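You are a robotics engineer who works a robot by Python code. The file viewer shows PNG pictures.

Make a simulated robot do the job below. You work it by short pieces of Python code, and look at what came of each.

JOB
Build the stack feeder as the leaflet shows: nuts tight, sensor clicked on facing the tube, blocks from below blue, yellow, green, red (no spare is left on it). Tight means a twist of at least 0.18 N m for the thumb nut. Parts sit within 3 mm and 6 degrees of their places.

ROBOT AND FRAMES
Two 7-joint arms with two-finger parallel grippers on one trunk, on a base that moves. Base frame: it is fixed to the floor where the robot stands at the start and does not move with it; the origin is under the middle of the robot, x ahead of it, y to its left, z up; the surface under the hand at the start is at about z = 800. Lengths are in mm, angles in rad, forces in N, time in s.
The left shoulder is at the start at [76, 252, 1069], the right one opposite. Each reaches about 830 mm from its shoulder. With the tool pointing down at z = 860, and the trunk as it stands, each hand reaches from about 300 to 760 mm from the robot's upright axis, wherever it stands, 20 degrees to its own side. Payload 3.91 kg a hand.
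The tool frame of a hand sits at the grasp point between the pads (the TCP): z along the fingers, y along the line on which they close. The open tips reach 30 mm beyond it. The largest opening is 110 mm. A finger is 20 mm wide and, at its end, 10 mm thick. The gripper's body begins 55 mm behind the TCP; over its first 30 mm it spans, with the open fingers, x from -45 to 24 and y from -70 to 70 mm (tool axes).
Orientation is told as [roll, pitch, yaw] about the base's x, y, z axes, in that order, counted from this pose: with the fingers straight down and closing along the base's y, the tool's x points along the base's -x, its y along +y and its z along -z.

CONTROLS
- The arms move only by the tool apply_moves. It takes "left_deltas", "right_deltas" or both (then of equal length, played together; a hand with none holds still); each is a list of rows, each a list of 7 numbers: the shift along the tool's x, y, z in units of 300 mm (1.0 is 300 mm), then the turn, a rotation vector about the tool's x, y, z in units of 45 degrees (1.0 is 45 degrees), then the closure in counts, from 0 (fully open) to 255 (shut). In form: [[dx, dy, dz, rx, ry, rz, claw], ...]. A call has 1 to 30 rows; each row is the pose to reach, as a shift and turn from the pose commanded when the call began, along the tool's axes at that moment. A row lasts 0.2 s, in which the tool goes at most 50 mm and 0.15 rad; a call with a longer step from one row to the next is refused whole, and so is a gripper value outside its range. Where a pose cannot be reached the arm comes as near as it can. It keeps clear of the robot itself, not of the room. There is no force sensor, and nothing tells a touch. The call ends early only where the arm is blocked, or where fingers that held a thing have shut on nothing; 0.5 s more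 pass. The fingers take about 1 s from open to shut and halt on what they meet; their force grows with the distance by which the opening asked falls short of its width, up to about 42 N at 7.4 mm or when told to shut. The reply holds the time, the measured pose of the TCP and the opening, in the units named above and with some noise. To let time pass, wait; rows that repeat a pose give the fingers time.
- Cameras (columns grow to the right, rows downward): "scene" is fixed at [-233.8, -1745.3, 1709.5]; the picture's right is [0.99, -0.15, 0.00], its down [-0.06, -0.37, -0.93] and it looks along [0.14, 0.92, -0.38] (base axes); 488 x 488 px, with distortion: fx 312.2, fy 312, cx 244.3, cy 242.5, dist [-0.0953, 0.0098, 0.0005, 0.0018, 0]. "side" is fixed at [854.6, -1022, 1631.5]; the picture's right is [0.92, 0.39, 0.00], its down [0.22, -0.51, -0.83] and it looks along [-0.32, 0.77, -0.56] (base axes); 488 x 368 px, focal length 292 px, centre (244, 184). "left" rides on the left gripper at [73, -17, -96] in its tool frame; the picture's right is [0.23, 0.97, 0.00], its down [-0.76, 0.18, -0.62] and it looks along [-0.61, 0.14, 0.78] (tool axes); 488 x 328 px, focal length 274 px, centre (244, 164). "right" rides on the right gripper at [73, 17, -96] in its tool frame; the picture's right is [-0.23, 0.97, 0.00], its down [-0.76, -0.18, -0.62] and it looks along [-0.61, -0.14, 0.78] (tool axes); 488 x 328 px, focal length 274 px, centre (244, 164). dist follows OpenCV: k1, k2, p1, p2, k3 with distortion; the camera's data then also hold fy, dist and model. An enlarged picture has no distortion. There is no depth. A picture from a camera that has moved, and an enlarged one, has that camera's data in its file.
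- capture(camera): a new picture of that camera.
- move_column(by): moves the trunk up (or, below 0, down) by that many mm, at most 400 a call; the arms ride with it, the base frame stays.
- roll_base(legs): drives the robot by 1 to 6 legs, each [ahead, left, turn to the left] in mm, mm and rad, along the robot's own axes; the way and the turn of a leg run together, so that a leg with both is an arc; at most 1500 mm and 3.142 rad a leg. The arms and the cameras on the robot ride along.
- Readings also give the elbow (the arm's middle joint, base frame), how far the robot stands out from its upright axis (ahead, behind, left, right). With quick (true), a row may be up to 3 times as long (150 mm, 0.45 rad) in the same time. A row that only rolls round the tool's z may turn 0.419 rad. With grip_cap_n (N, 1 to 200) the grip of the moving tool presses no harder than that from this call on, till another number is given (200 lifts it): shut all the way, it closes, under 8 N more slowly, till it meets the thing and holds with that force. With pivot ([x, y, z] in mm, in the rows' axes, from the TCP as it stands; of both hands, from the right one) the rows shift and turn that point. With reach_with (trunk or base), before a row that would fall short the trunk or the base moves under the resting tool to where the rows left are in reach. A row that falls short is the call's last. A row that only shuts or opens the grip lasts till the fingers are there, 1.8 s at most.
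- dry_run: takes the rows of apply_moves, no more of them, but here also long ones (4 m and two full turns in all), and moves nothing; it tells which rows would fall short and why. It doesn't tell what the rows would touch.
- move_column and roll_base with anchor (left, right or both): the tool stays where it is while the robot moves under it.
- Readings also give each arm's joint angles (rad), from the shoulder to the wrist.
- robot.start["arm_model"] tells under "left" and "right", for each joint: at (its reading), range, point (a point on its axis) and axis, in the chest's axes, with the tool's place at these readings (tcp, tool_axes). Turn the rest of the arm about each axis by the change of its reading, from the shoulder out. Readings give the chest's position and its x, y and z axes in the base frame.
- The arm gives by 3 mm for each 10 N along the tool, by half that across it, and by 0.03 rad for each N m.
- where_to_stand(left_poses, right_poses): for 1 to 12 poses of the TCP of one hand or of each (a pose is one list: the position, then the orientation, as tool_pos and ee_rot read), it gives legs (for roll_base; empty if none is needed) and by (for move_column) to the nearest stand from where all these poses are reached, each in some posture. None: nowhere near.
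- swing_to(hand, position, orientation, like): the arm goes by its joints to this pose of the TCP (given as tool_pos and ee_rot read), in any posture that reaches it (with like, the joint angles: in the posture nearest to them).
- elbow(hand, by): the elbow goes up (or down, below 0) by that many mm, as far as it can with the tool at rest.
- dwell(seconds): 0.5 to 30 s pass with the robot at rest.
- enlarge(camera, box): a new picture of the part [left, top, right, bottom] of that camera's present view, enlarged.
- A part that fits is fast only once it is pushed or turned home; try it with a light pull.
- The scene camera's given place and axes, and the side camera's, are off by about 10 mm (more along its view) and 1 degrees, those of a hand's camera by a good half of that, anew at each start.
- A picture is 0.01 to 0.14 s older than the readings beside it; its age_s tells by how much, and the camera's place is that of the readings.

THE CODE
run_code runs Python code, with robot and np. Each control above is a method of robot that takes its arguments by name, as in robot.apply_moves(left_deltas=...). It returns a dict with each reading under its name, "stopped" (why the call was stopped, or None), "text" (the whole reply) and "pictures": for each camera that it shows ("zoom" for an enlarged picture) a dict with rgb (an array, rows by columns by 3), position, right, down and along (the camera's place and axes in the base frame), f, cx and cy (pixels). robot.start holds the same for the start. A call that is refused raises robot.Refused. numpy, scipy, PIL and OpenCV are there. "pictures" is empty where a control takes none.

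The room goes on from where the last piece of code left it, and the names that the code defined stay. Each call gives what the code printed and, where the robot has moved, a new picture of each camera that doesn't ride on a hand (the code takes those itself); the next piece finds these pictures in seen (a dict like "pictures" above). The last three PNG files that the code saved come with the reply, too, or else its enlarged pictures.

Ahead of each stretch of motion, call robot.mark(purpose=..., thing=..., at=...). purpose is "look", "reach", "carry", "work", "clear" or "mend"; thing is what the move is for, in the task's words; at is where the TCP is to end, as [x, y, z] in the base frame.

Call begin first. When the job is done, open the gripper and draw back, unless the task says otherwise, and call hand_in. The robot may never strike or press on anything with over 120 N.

Request:
begin()

```text
The code runs in /workdir/runs/start0.
time_s: 0.0
left_tool_pos: [515.3, 145.4, 1095.5]
left_ee_rot: [-0.001, 0.0, 0.0]
left_grip_width: 109.8
left_joint angles: [2.358, 0.485, -1.237, 1.539, 1.782, -2.011, 1.136]
left_elbow: [374.9, 380.8, 1148.4]
right_tool_pos: [362.8, -235.1, 1168.8]
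right_ee_rot: [0.0, 0.0, -0.001]
right_grip_width: 109.9
right_joint angles: [2.744, 0.873, -1.351, 1.957, -0.885, 2.011, -1.852]
right_elbow: [265.8, -489.3, 1210.7]
trunk travel left (down, up): [-332.0, 182.0]
robot x, y, heading: [-1.5, -2.3, -0.002]
stands out: [565.0, 310.0, 458.0, 559.0]
chest position: [58.8, -0.7, 1079.4]
chest axes: [[0.8495, 0.0, -0.5276], [0.0, 1.0, 0.0], [0.5276, 0.0, 0.8495]]
at 0 s; pictures: scene, side
```

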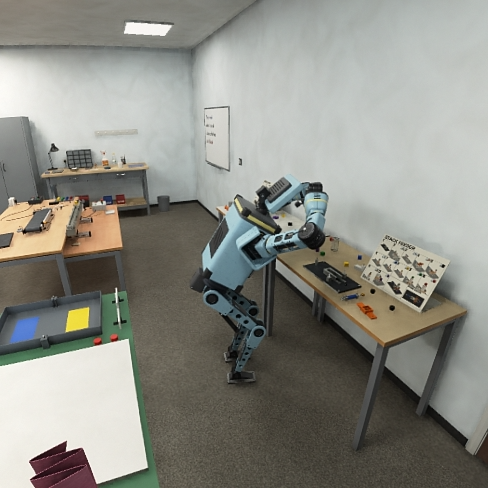

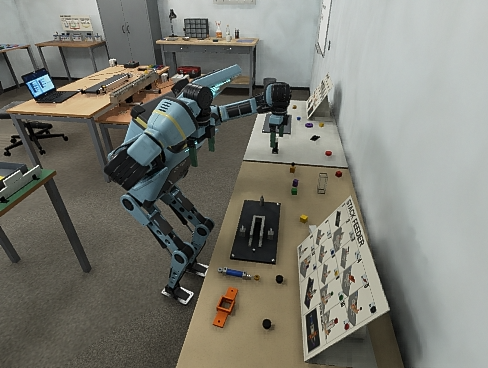

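```python
from PIL import Image
import json
def save(p,name,scale=1):
    im=Image.fromarray(p['rgb'])
    if scale!=1: im=im.resize((int(im.width*scale),int(im.height*scale)),Image.LANCZOS)
    im.save(name)
print(robot.start.keys())
print(robot.start['arm_model'])
r=robot.enlarge(camera='scene',box=[355,225,455,325]); p=r['pictures']['zoom']; print(p['rgb'].shape, {k:v for k,v in p.items() if k!='rgb'}); save(p,'a.png',2)
r=robot.capture(camera='right'); print(r['text']); p=r['pictures']['right']; save(p,'b.png',2)
r=robot.capture(camera='left'); p=r['pictures']['left']; save(p,'c.png',2)
```

```text
dict_keys(['stopped', 'text', 'time_s', 'left_tool_pos', 'left_ee_rot', 'left_grip_width', 'left_joint angles', 'left_elbow', 'right_tool_pos', 'right_ee_rot', 'right_grip_width', 'right_joint angles', 'right_elbow', 'trunk travel left (down, up)', 'robot x, y, heading', 'stands out', 'chest position', 'chest axes', 'pictures', 'arm_model'])
{'left': {'at': [2.35777, 0.48433, -1.23761, 1.53921, 1.78181, -2.0101, 1.13691], 'range': [[-1.15192, 2.96706], [-0.40143, 2.56563], [-2.56563, 2.56563], [0.03491, 2.51327], [-2.86234, 2.86234], [-2.00713, 2.00713], [-3.00197, 3.00197]], 'point': [[20.0, 182.0, 0.0], [20.0, 252.0, 0.0], [82.4, 298.5, 62.6], [230.3, 381.9, 224.9], [258.7, 315.9, 298.4], [279.3, 144.4, 415.8], [308.3, 144.4, 369.1]], 'axis': [[0.0, -1.0, 0.0], [-0.7082, 0.0, 0.706], [-0.6248, -0.4657, -0.6267], [0.7768, -0.2895, -0.5593], [-0.0987, 0.8212, -0.5621], [-0.7708, -0.4203, -0.4787], [-0.5276, 0.0001, 0.8495]], 'slides': [False, False, False, False, False, False, False], 'tcp': [379.5, 144.4, 254.4], 'tool_axes': [[-0.8495, 0.0, -0.5276], [0.0001, 1.0, -0.0001], [0.5276, -0.0001, -0.8495]]}, 'right': {'at': [2.74401, 0.87319, -1.35176, 1.95651, -0.88418, 2.00992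, -1.85249], 'range': [[-1.15192, 2.96706], [-0.40143, 2.56563], [-2.56563, 2.56563], [0.03491, 2.51327], [-2.86234, 2.86234], [-2.00713, 2.00713], [-3.00197, 3.00197]], 'point': [[20.0, -182.0, 0.0], [20.0, -252.0, 0.0], [44.8, -328.5, 59.1], [105.5, -488.2, 220.3], [112.3, -417.0, 294.1], [110.0, -235.4, 397.3], [139.1, -235.4, 350.6]], 'axis': [[0.0, -1.0, 0.0], [0.922, 0.0, -0.3872], [0.2487, -0.7664, 0.5923], [-0.9644, -0.1396, 0.2244], [-0.0109, 0.8693, 0.4941], [-0.8156, 0.2781, -0.5073], [0.5282, 0.0002, -0.8491]], 'slides': [False, False, False, False, False, False, False], 'tcp': [210.4, -235.4, 236.0], 'tool_axes': [[-0.8491, 0.0002, -0.5282], [0.0001, 1.0, 0.0003], [0.5282, 0.0002, -0.8491]]}}
(488, 488, 3) {'position': array([ -233.8, -1745.3,  1709.5]), 'right': array([ 0.9892, -0.1469,  0.    ]), 'down': array([-0.0551, -0.3713, -0.9269]), 'along': array([ 0.1361,  0.9168, -0.3754]), 'f': 1394.1, 'cx': -499.7, 'cy': 91.4, 'age_s': 0.046}
taken
at 0 s; pictures: a.png, b.png, c.png
```

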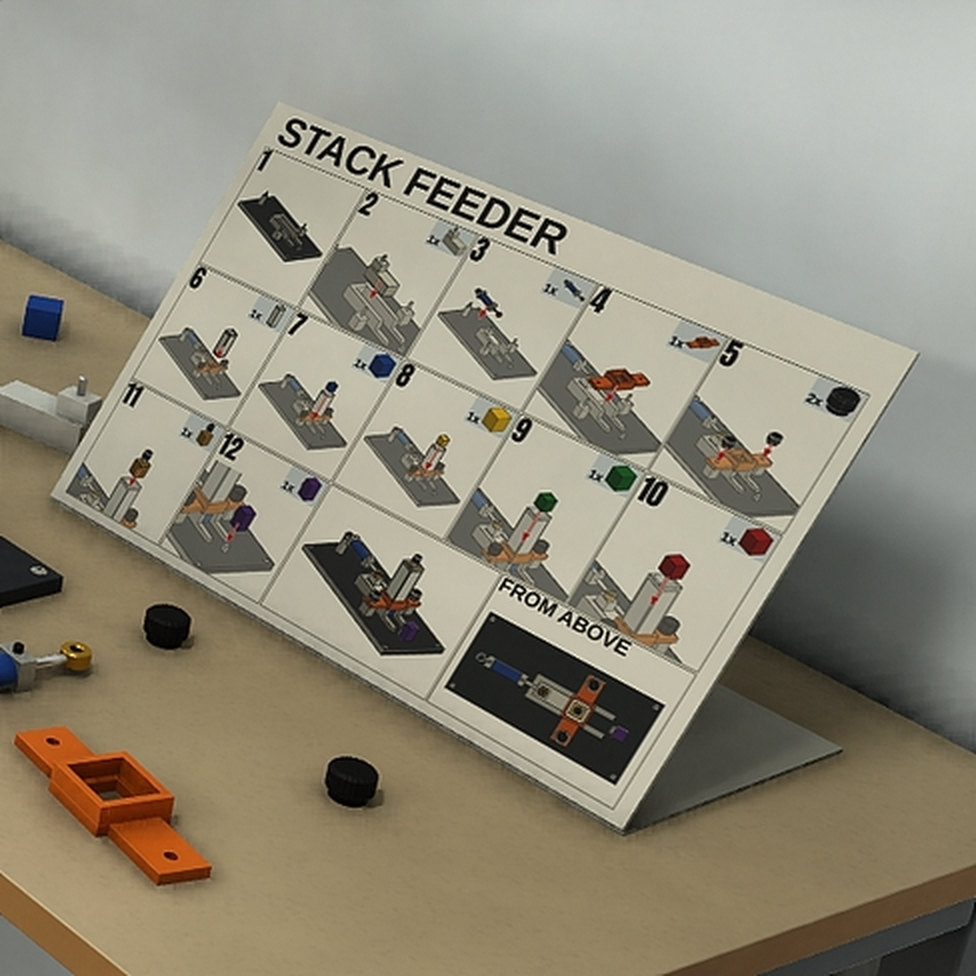

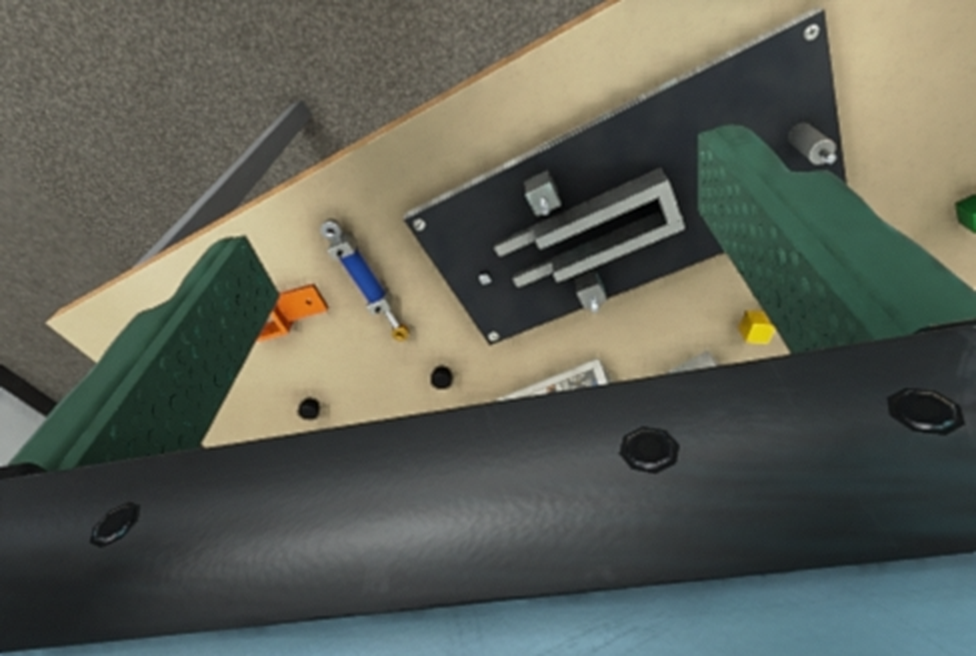

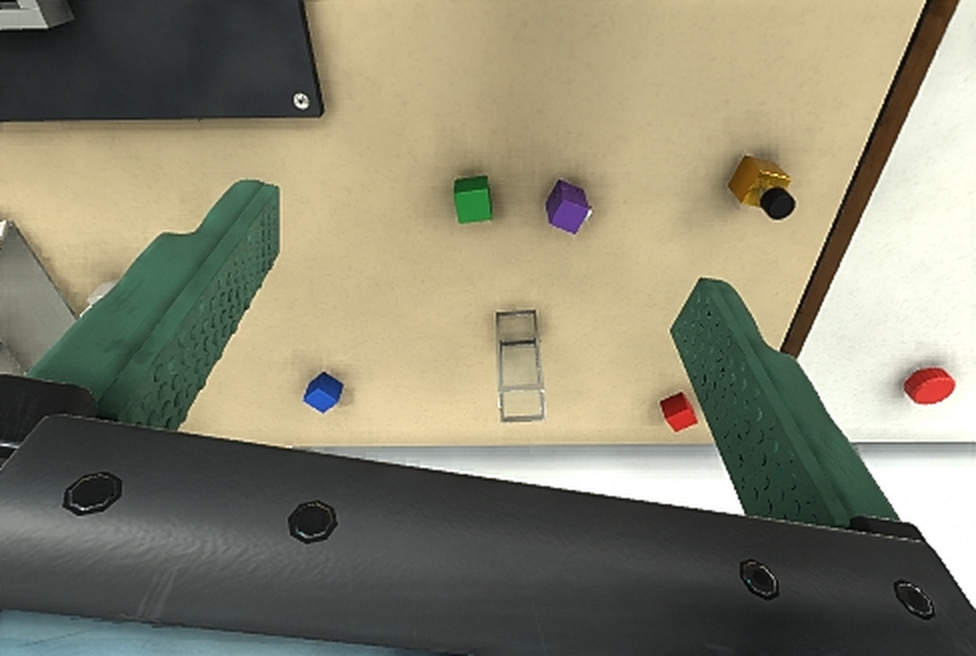

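```python
import cv2
def Z(cam,box,name=None,scale=2):
    r=robot.enlarge(camera=cam,box=[int(b) for b in box]); p=r['pictures']['zoom']
    if name: save(p,name,scale)
    return p
p1=Z('scene',[358,232,412,286],'a.png',2.5)
p2=Z('scene',[398,245,452,299],'b.png',2.5)
p3=Z('scene',[372,262,426,316],'c.png',2.5)
```

```text
at 0 s; pictures: a.png, b.png, c.png
```

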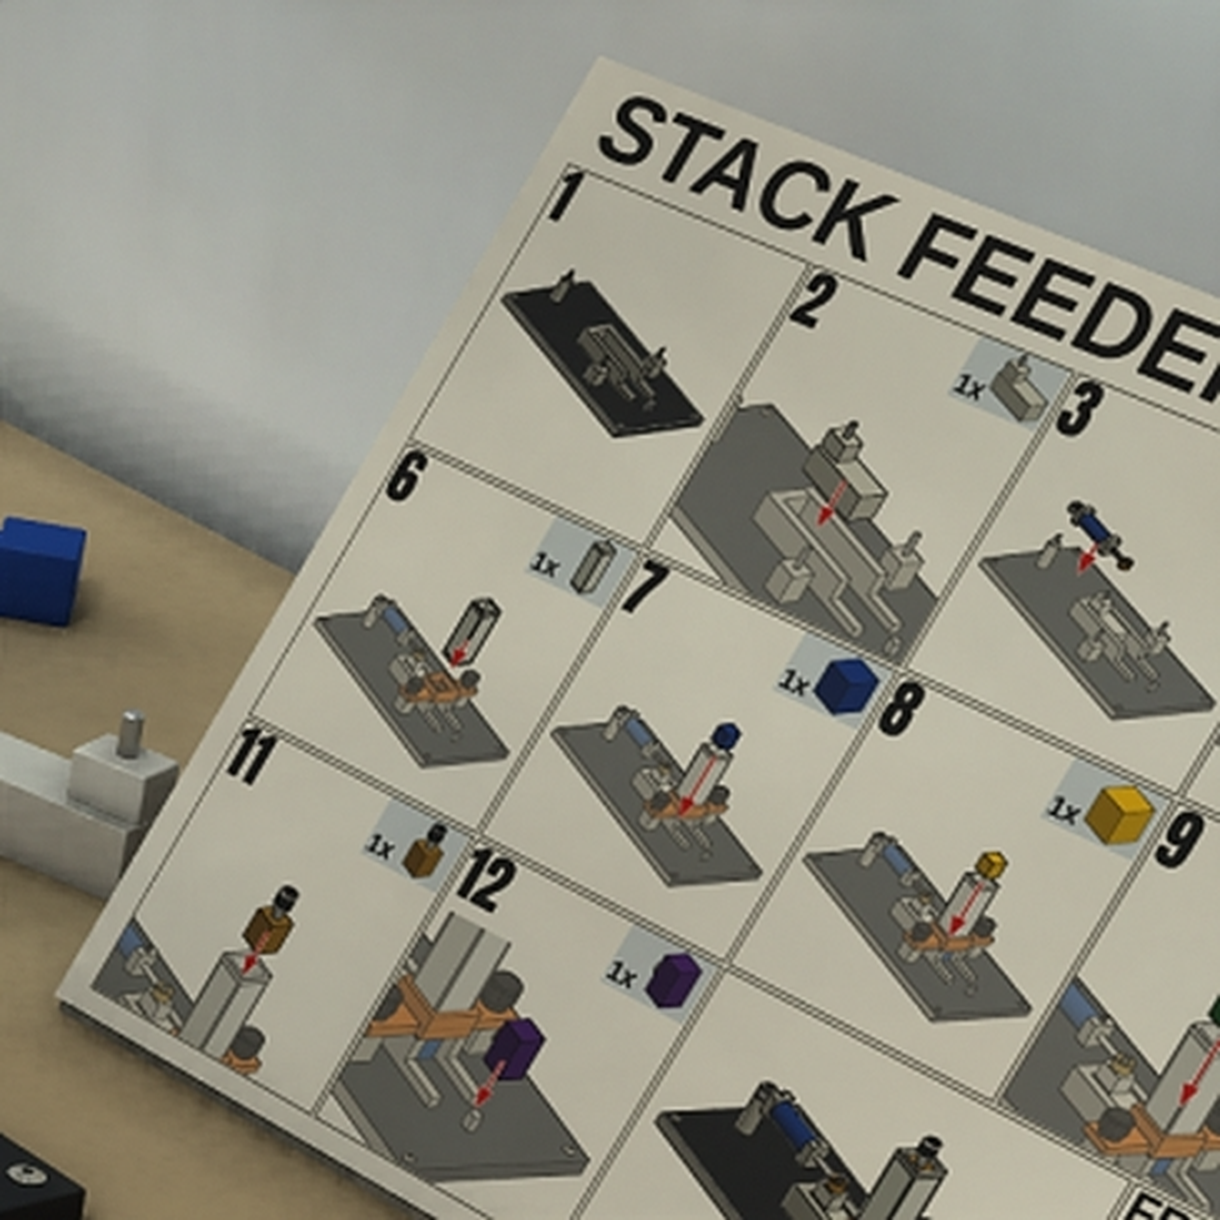

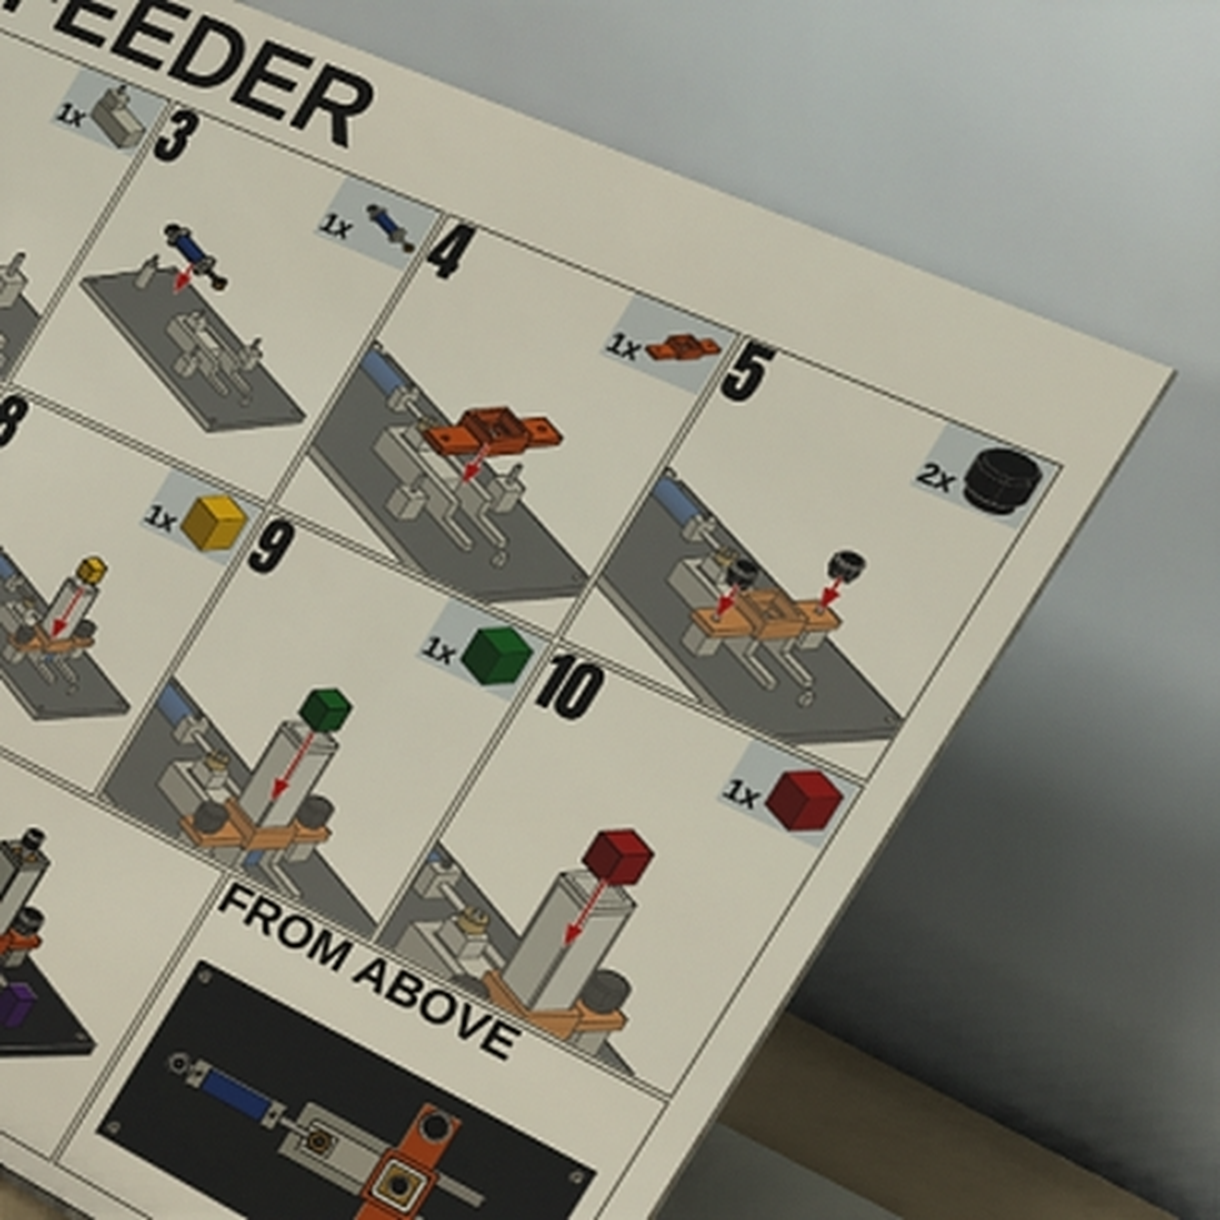

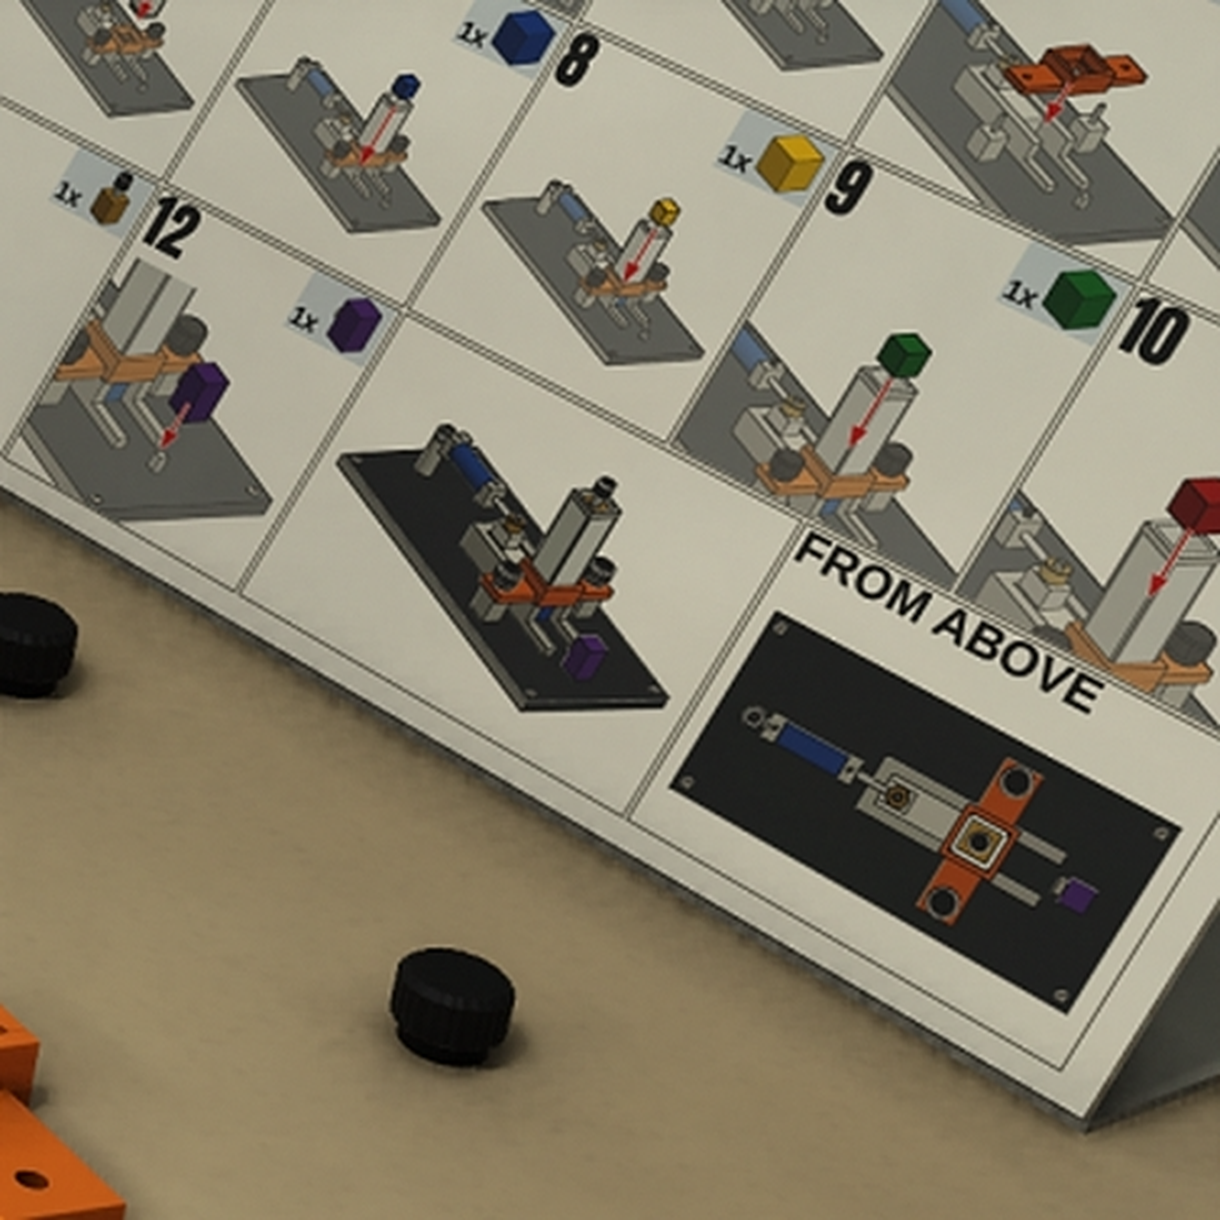

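```python
p1=Z('side',[292,200,372,280],'a.png',2.5)
p2=Z('side',[296,270,392,366],'b.png',2.5)
p3=Z('side',[215,190,295,270],'c.png',2.5)
print(p1['rgb'].shape)
```

```text
(368, 488, 3)
at 0 s; pictures: a.png, b.png, c.png
```

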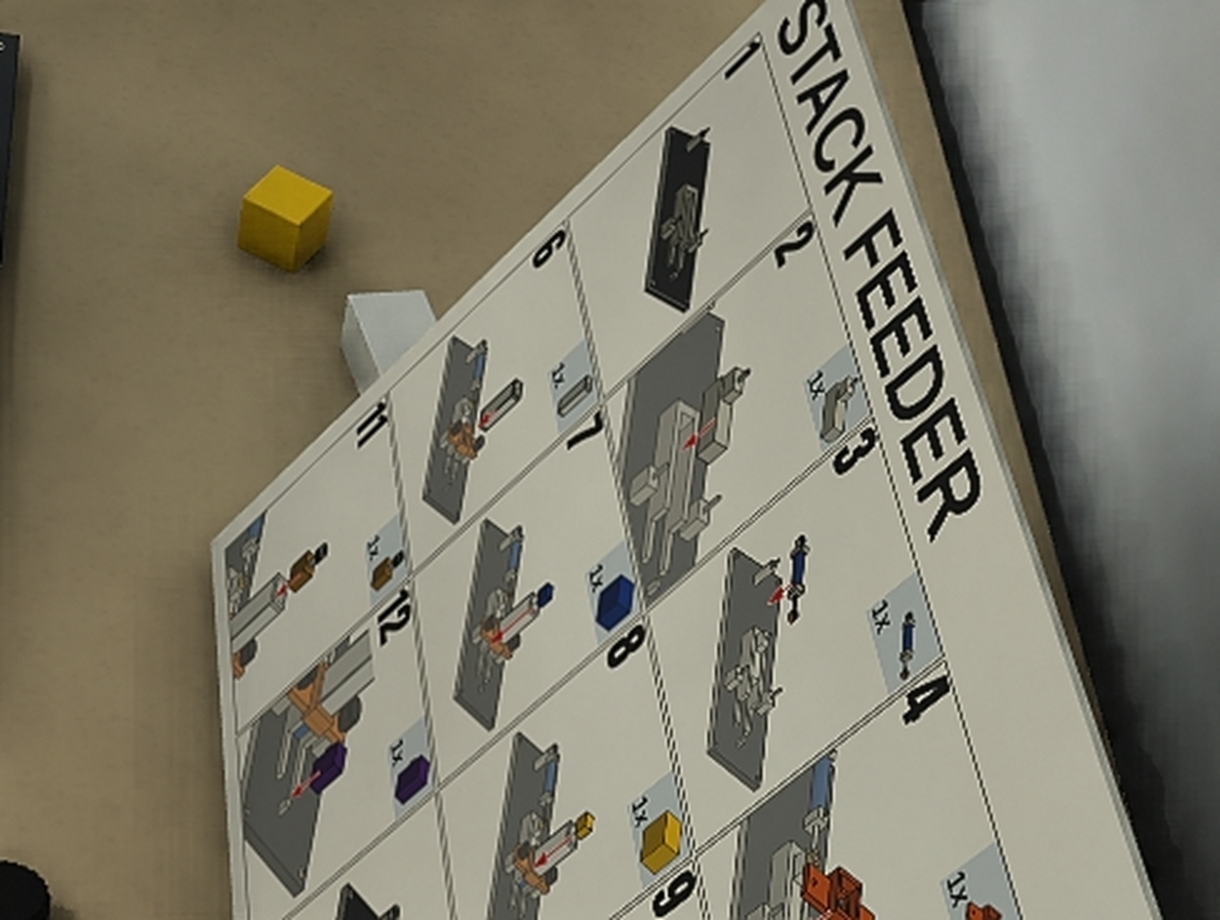

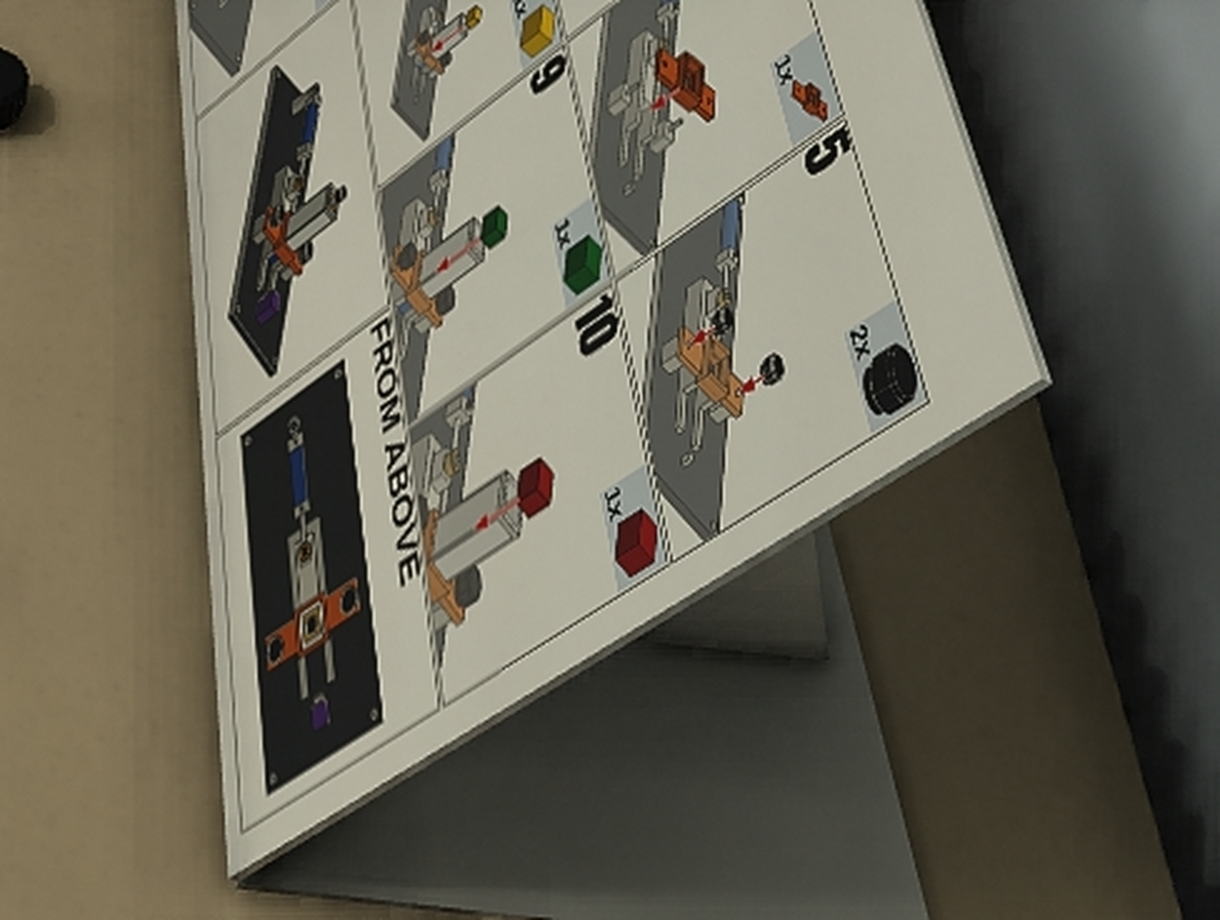

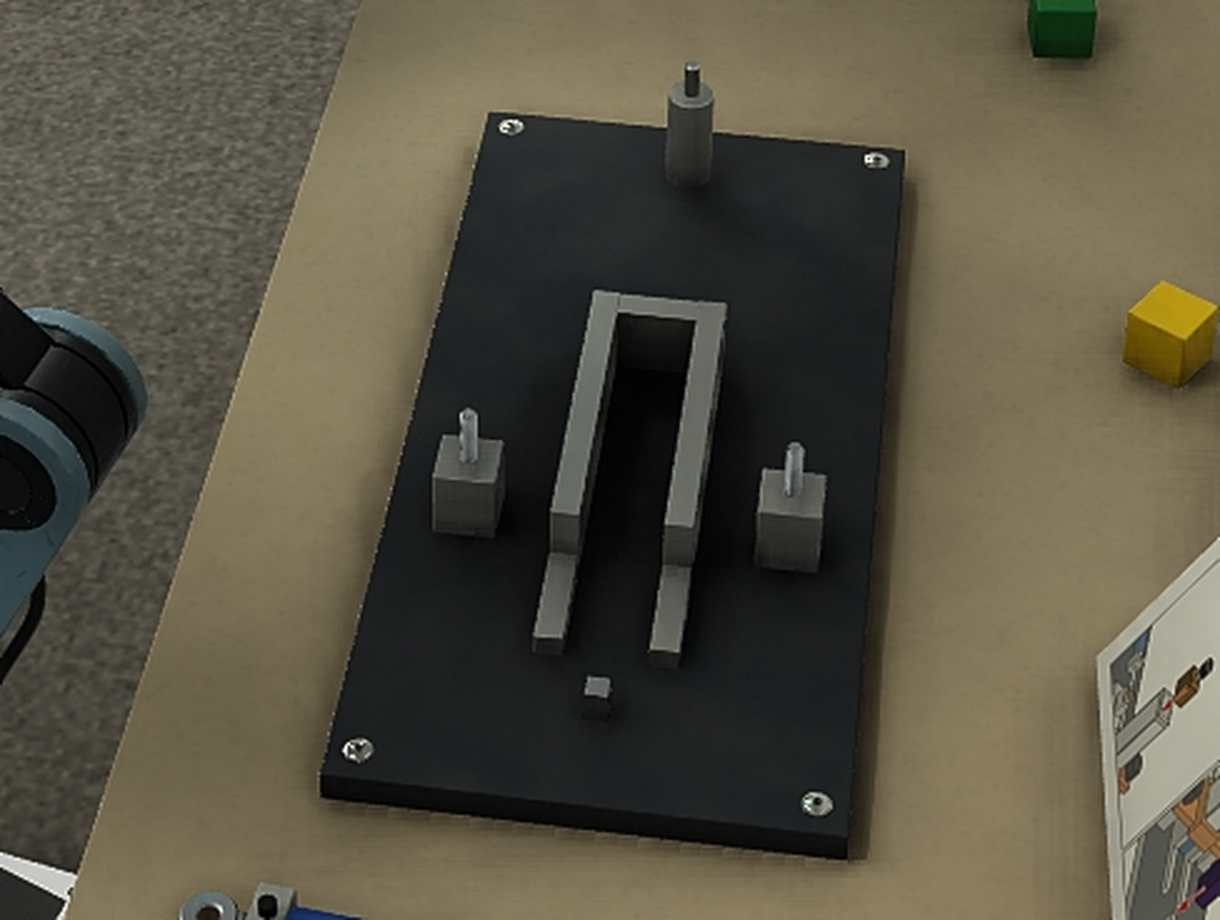

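```python
S1=Z('side',[272,152,352,212],'a.png',2.5)
S2=Z('side',[205,260,295,335],'b.png',2.5)
C1=Z('scene',[300,222,380,302],'c.png',2.5)
for p in (S1,S2,C1): print({k:v for k,v in p.items() if k!='rgb'})
```

```text
{'position': array([  854.6, -1022. ,  1631.5]), 'right': array([0.9213, 0.3889, 0.    ]), 'down': array([ 0.216 , -0.5118, -0.8315]), 'along': array([-0.3233,  0.766 , -0.5556]), 'f': 1781.9, 'cx': -170.8, 'cy': 196.2, 'age_s': 0.027}
{'position': array([  854.6, -1022. ,  1631.5]), 'right': array([0.9213, 0.3889, 0.    ]), 'down': array([ 0.216 , -0.5118, -0.8315]), 'along': array([-0.3233,  0.766 , -0.5556]), 'f': 1433.3, 'cx': 214.6, 'cy': -372.9, 'age_s': 0.027}
{'position': array([ -233.8, -1745.3,  1709.5]), 'right': array([ 0.9892, -0.1469,  0.    ]), 'down': array([-0.0551, -0.3713, -0.9269]), 'along': array([ 0.1361,  0.9168, -0.3754]), 'f': 1846.7, 'cx': -330.2, 'cy': 126.1, 'age_s': 0.046}
at 0 s; pictures: a.png, b.png, c.png
```

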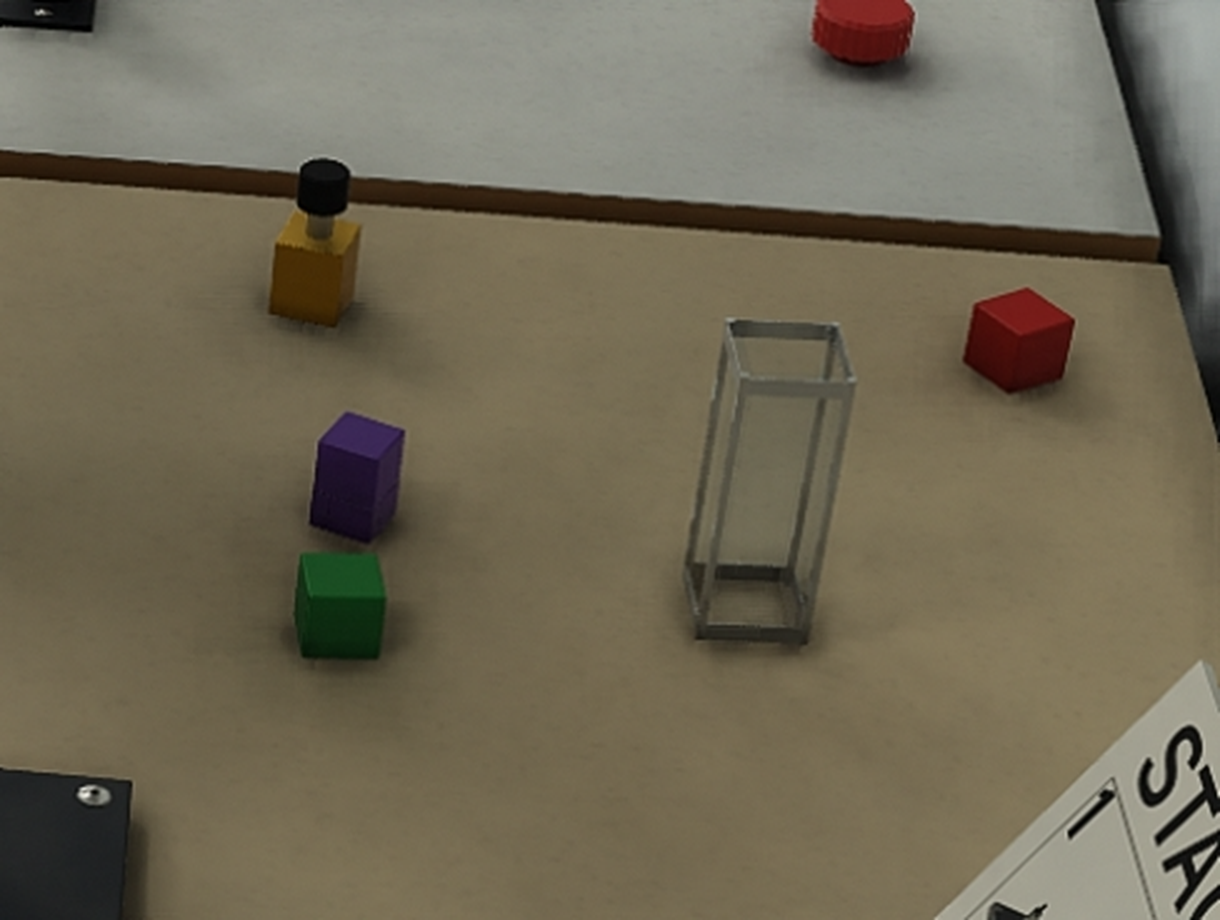

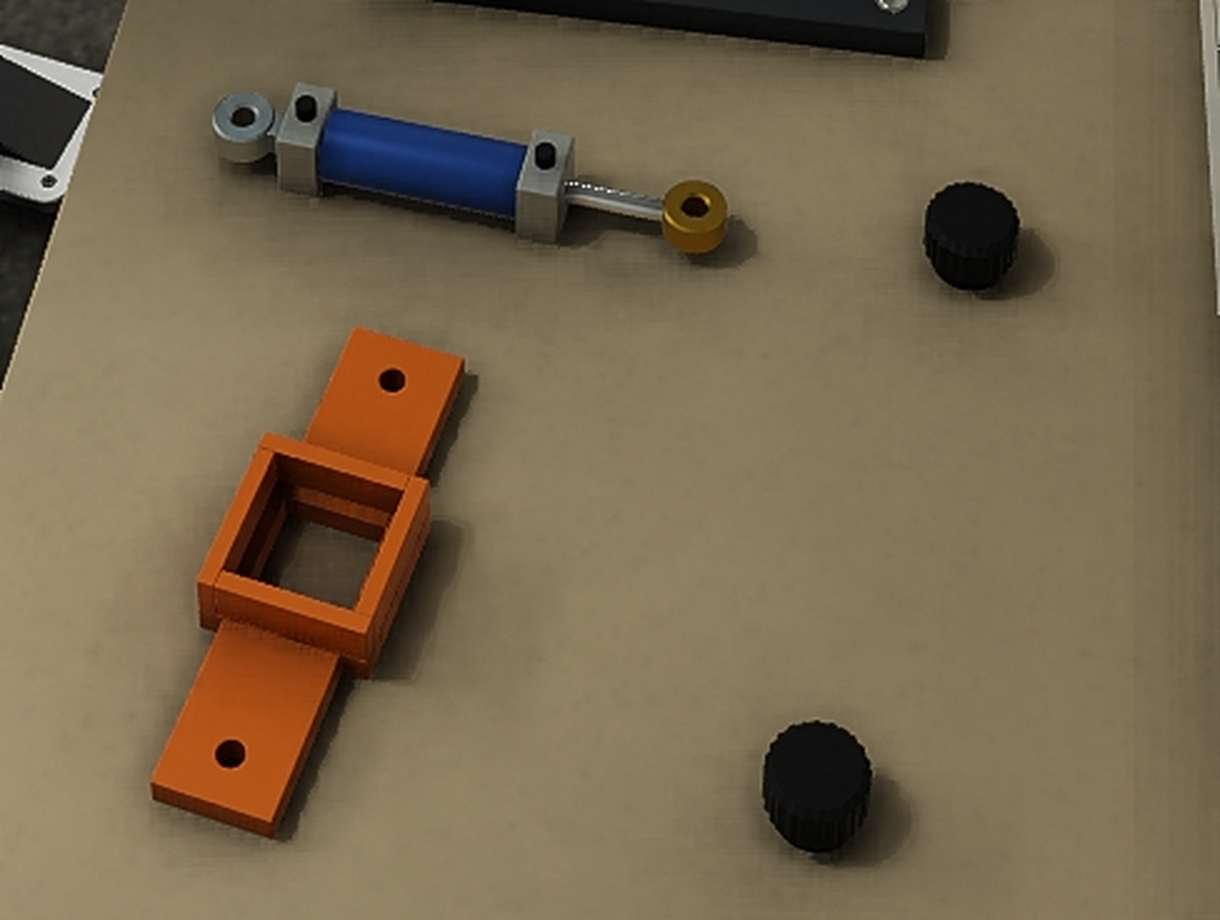

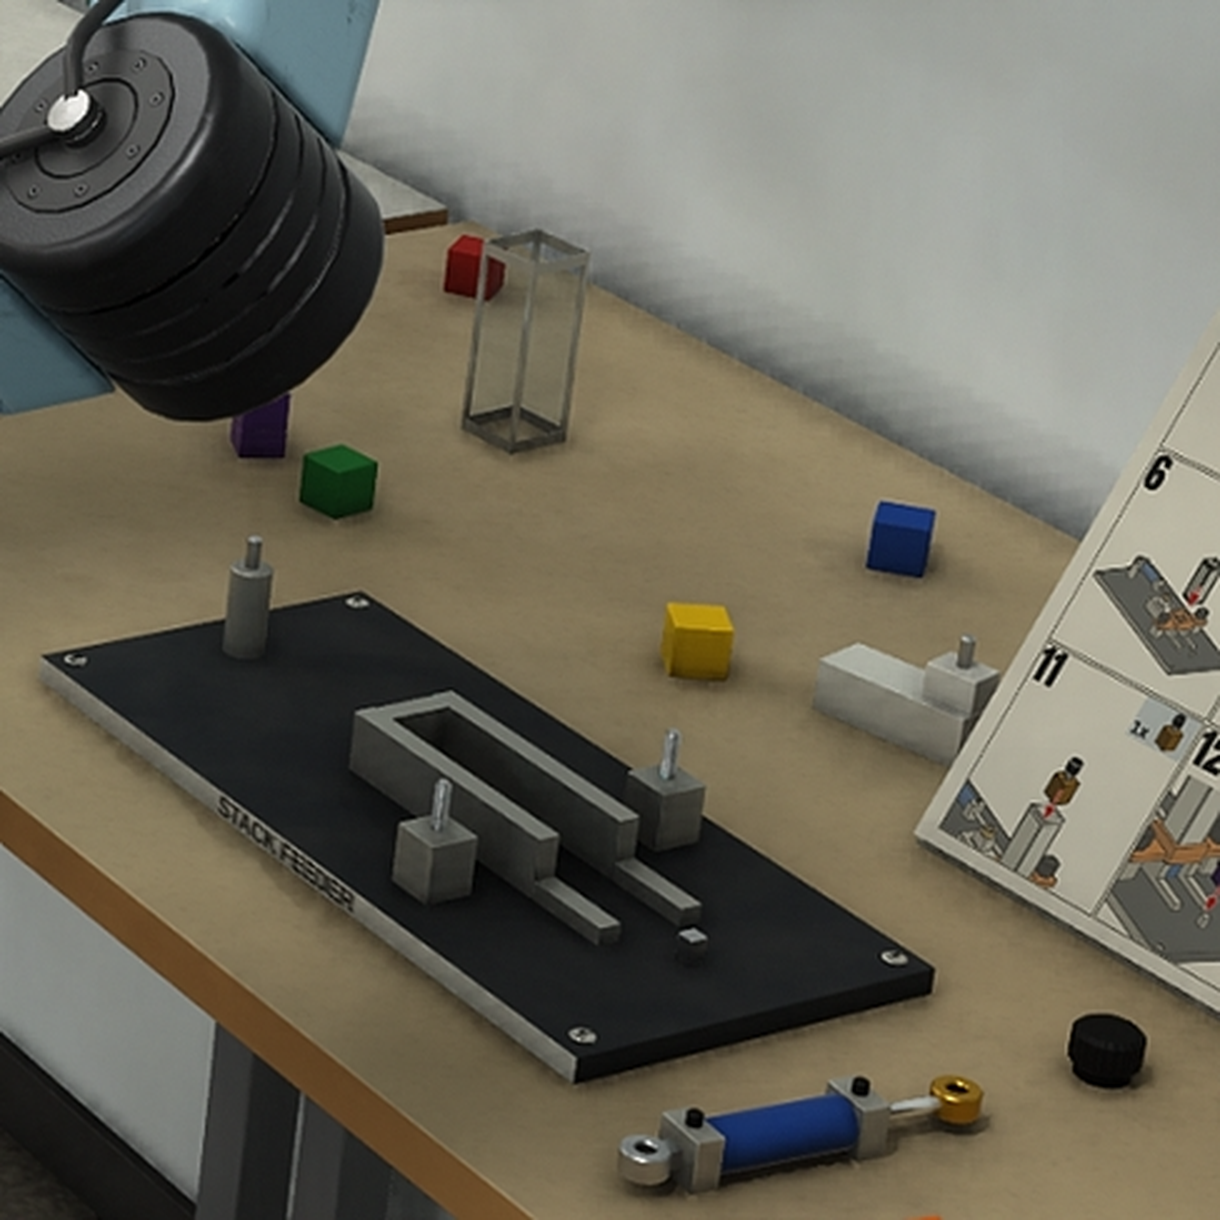

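```python
from scipy.spatial.transform import Rotation as Rot
from scipy.optimize import least_squares
from PIL import ImageDraw
np.set_printoptions(precision=2,suppress=True,linewidth=160)
R0=np.diag([-1.,1.,-1.])
def rpy2R(rpy): return Rot.from_euler('xyz',rpy).as_matrix()@R0
def R2rpy(R): return Rot.from_matrix(R@R0.T).as_euler('xyz')
PICS={}
last=dict(robot.start)
def shot(cam,box=None,key=None,name=None,scale=2.5):
    if box is None:
        r=robot.capture(camera=cam); p=r['pictures'][cam]
    else:
        r=robot.enlarge(camera=cam,box=[int(round(b)) for b in box]); p=r['pictures']['zoom']
    p=dict(p); p['cam']=cam; p['reply']={k:v for k,v in r.items() if k!='pictures'}
    if key: PICS[key]=p
    if name: save(p,name,scale)
    return p
p=shot('right',[190,70,312,178],'R0a','a.png')
print(p['reply']); print({k:v for k,v in p.items() if k not in('rgb','reply')})
p=shot('right',[305,0,435,122],'R0b','b.png')
print({k:v for k,v in p.items() if k not in('rgb','reply')})
p=shot('right',[120,100,240,215],'R0c','c.png')
print({k:v for k,v in p.items() if k not in('rgb','reply')})
for k,q,c in (('S1',S1,'side'),('S2',S2,'side'),('S3',p3,'side'),('C1',C1,'scene')):
    q=dict(q); q['cam']=c; PICS[k]=q
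```

```text
{'stopped': None, 'text': '3.04 times; it has an f, cx and cy of its own', '3.04 times; it has an f, cx and cy of its own': ''}
{'position': array([ 290.1, -215.7, 1263.4]), 'right': array([0.23, 0.97, 0.  ]), 'down': array([ 0.76, -0.18,  0.62]), 'along': array([ 0.61, -0.14, -0.78]), 'f': 832.9, 'cx': 222.7, 'cy': 285.5, 'age_s': 0.022, 'cam': 'right'}
{'position': array([ 290.1, -215.7, 1263.4]), 'right': array([0.23, 0.97, 0.  ]), 'down': array([ 0.76, -0.18,  0.62]), 'along': array([ 0.61, -0.14, -0.78]), 'f': 737.3, 'cx': -94.8, 'cy': 440.9, 'age_s': 0.022, 'cam': 'right'}
{'position': array([ 290.1, -215.7, 1263.4]), 'right': array([0.23, 0.97, 0.  ]), 'down': array([ 0.76, -0.18,  0.62]), 'along': array([ 0.61, -0.14, -0.78]), 'f': 782.2, 'cx': 426.5, 'cy': 182.5, 'age_s': 0.022, 'cam': 'right'}
at 0 s; pictures: a.png, b.png, c.png
```

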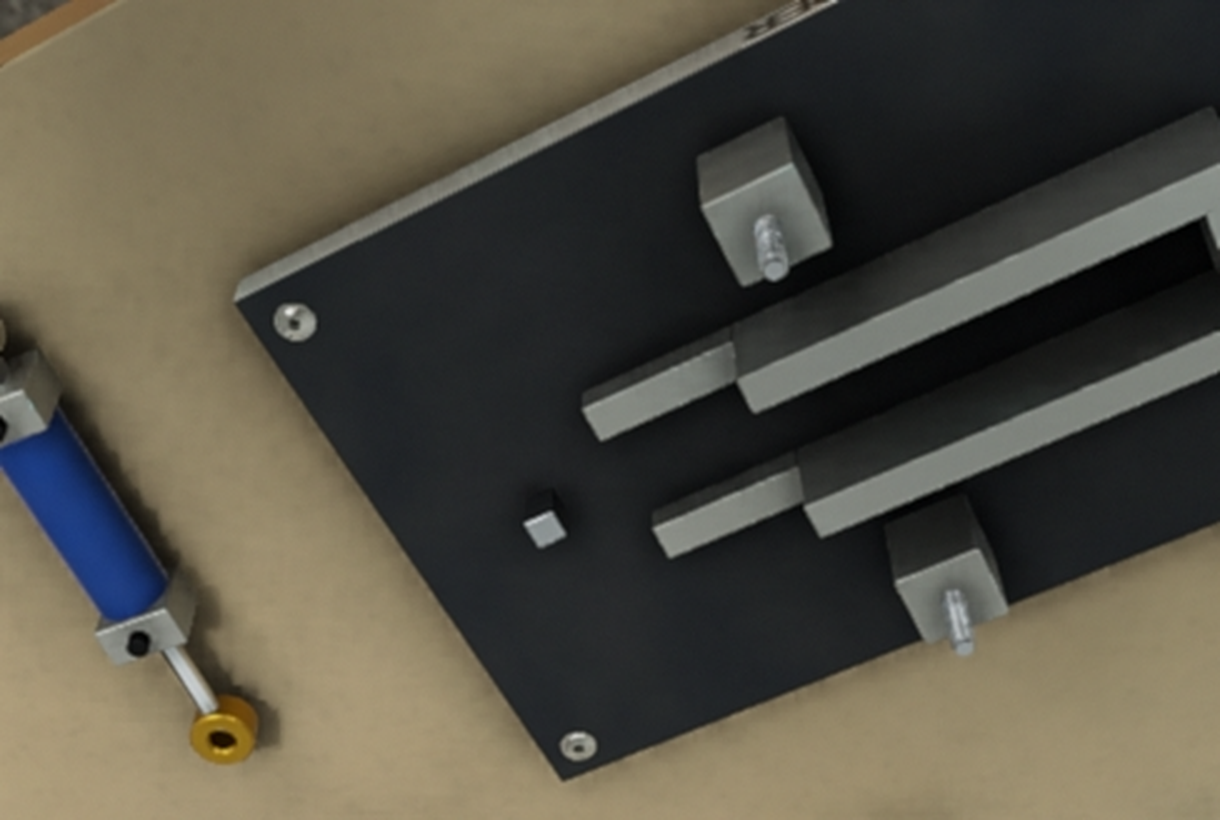

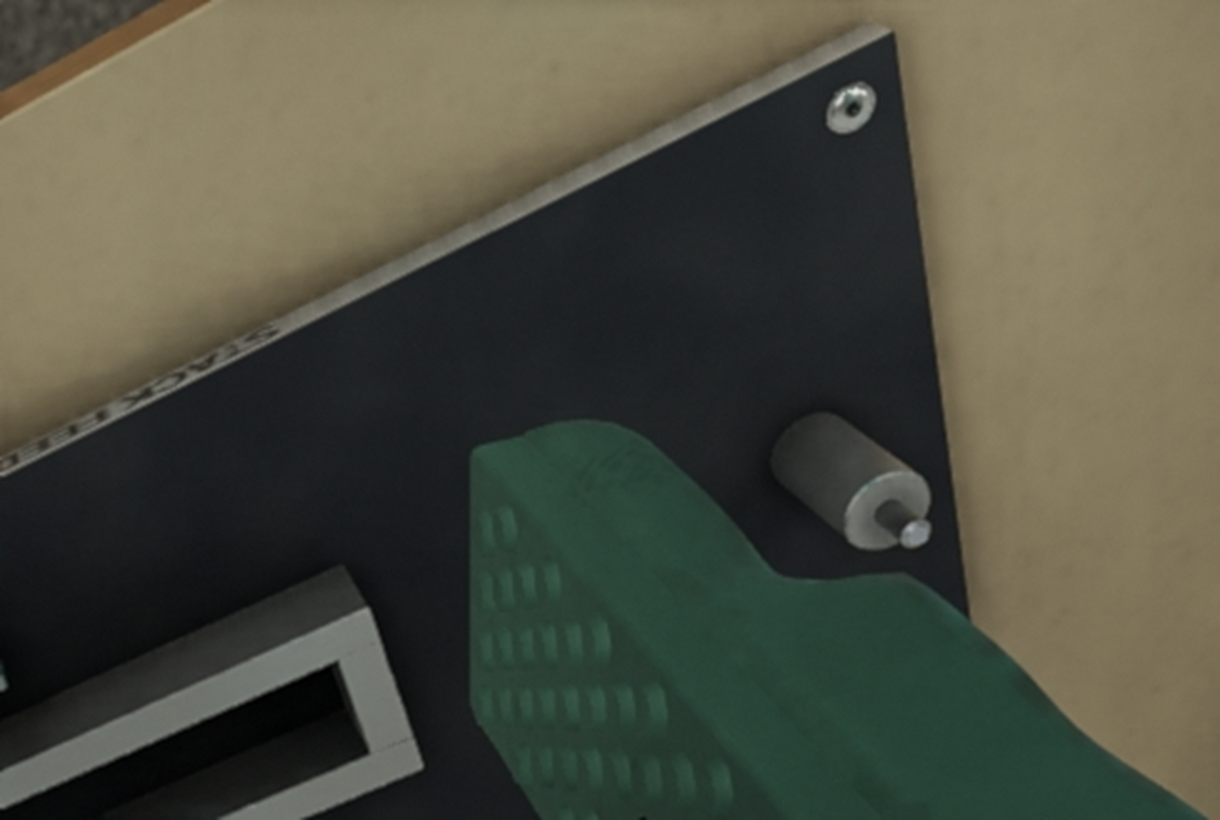

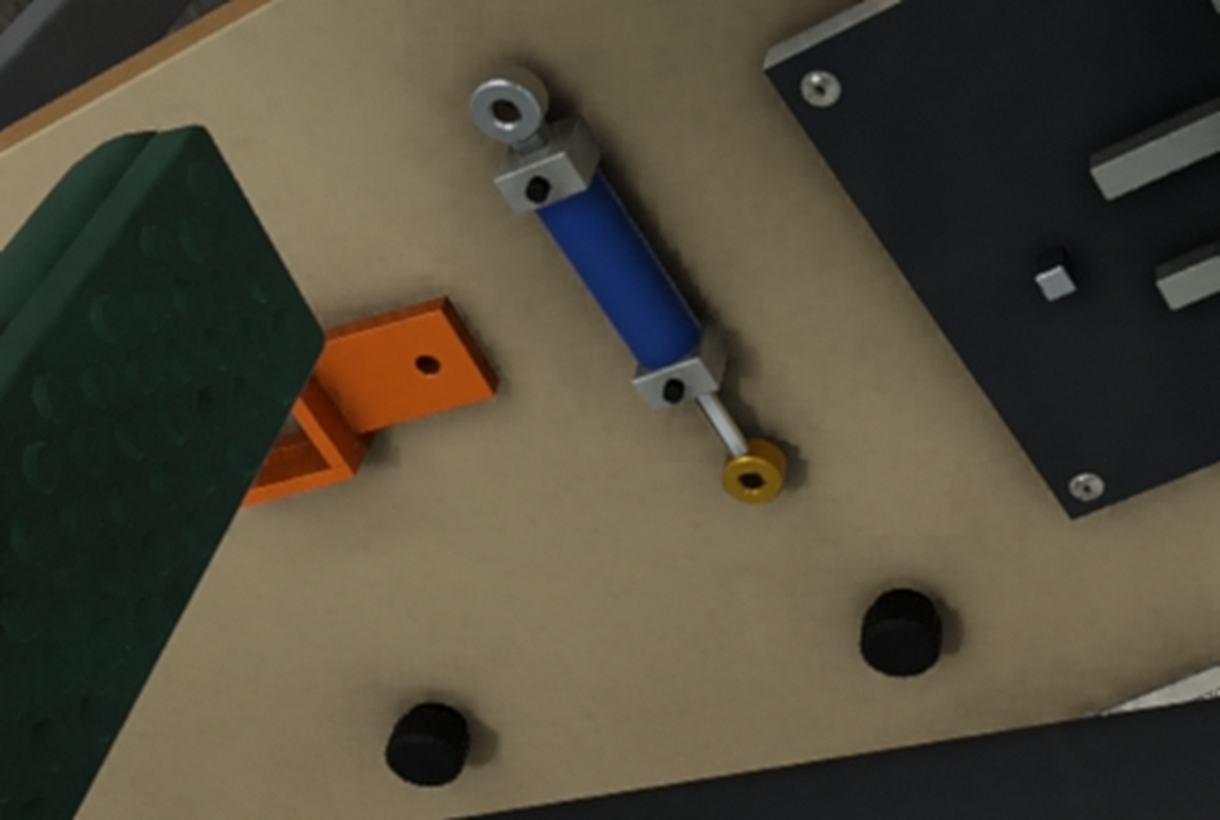

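```python
np.set_printoptions(precision=4,suppress=True,linewidth=160)
p=shot('left',[215,70,405,130],'L0a','a.png')
print({k:v for k,v in p.items() if k not in('rgb','reply')})
p=shot('left',[140,140,360,225],'L0b','b.png')
print({k:v for k,v in p.items() if k not in('rgb','reply')})
p=shot('left',[0,0,180,160],'L0c','c.png')
print({k:v for k,v in p.items() if k not in('rgb','reply')})
p=shot('left',None,'L0'); print(p['reply']); print({k:v for k,v in p.items() if k not in('rgb','reply')})
p=shot('right',None,'R0'); print(p['reply']); print({k:v for k,v in p.items() if k not in('rgb','reply')})
print({k:v for k,v in robot.start.items() if k not in ('pictures','arm_model','text')})
print([m for m in dir(robot) if not m.startswith('_')])
```

```text
{'position': array([ 442.8,  127.9, 1191.1]), 'right': array([-0.2265,  0.9741, -0.0006]), 'down': array([0.762 , 0.1777, 0.6227]), 'along': array([ 0.6066,  0.1406, -0.7825]), 'f': 704.4, 'cx': 74.5, 'cy': 328.4, 'age_s': 0.032, 'cam': 'left'}
{'position': array([ 442.8,  127.9, 1191.1]), 'right': array([-0.2265,  0.9741, -0.0006]), 'down': array([0.762 , 0.1777, 0.6227]), 'along': array([ 0.6066,  0.1406, -0.7825]), 'f': 608.3, 'cx': 230.7, 'cy': 123.0, 'age_s': 0.032, 'cam': 'left'}
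{'position': array([ 442.8,  127.9, 1191.1]), 'right': array([-0.2265,  0.9741, -0.0006]), 'down': array([0.762 , 0.1777, 0.6227]), 'along': array([ 0.6066,  0.1406, -0.7825]), 'f': 562.2, 'cx': 500.2, 'cy': 336.2, 'age_s': 0.032, 'cam': 'left'}
{'stopped': None, 'text': 'taken', 'taken': ''}
{'position': array([ 442.8,  127.9, 1191.1]), 'right': array([-0.2265,  0.9741, -0.0006]), 'down': array([0.762 , 0.1777, 0.6227]), 'along': array([ 0.6066,  0.1406, -0.7825]), 'f': 274.2, 'cx': 244.0, 'cy': 164.0, 'age_s': 0.032, 'cam': 'left'}
{'stopped': None, 'text': 'taken', 'taken': ''}
{'position': array([ 290.1, -215.7, 1263.4]), 'right': array([0.2263, 0.9741, 0.0004]), 'down': array([ 0.7613, -0.1771,  0.6237]), 'along': array([ 0.6076, -0.1408, -0.7817]), 'f': 274.2, 'cx': 244.0, 'cy': 164.0, 'age_s': 0.022, 'cam': 'right'}
{'stopped': None, 'time_s': 0.0, 'left_tool_pos': [515.3, 145.4, 1095.5], 'left_ee_rot': [-0.001, 0.0, 0.0], 'left_grip_width': 109.8, 'left_joint angles': [2.358, 0.485, -1.237, 1.539, 1.782, -2.011, 1.136], 'left_elbow': [374.9, 380.8, 1148.4], 'right_tool_pos': [362.8, -235.1, 1168.8], 'right_ee_rot': [0.0, 0.0, -0.001], 'right_grip_width': 109.9, 'right_joint angles': [2.744, 0.873, -1.351, 1.957, -0.885, 2.011, -1.852], 'right_elbow': [265.8, -489.3, 1210.7], 'trunk travel left (down, up)': [-332.0, 182.0], 'robot x, y, heading': [-1.5, -2.3, -0.002], 'stands out': [565.0, 310.0, 458.0, 559.0], 'chest position': [58.8, -0.7, 1079.4], 'chest axes': [[0.8495, 0.0, -0.5276], [0.0, 1.0, 0.0], [0.5276, 0.0, 0.8495]]}
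['Refused', 'start']
at 0 s; pictures: a.png, b.png, c.png
```

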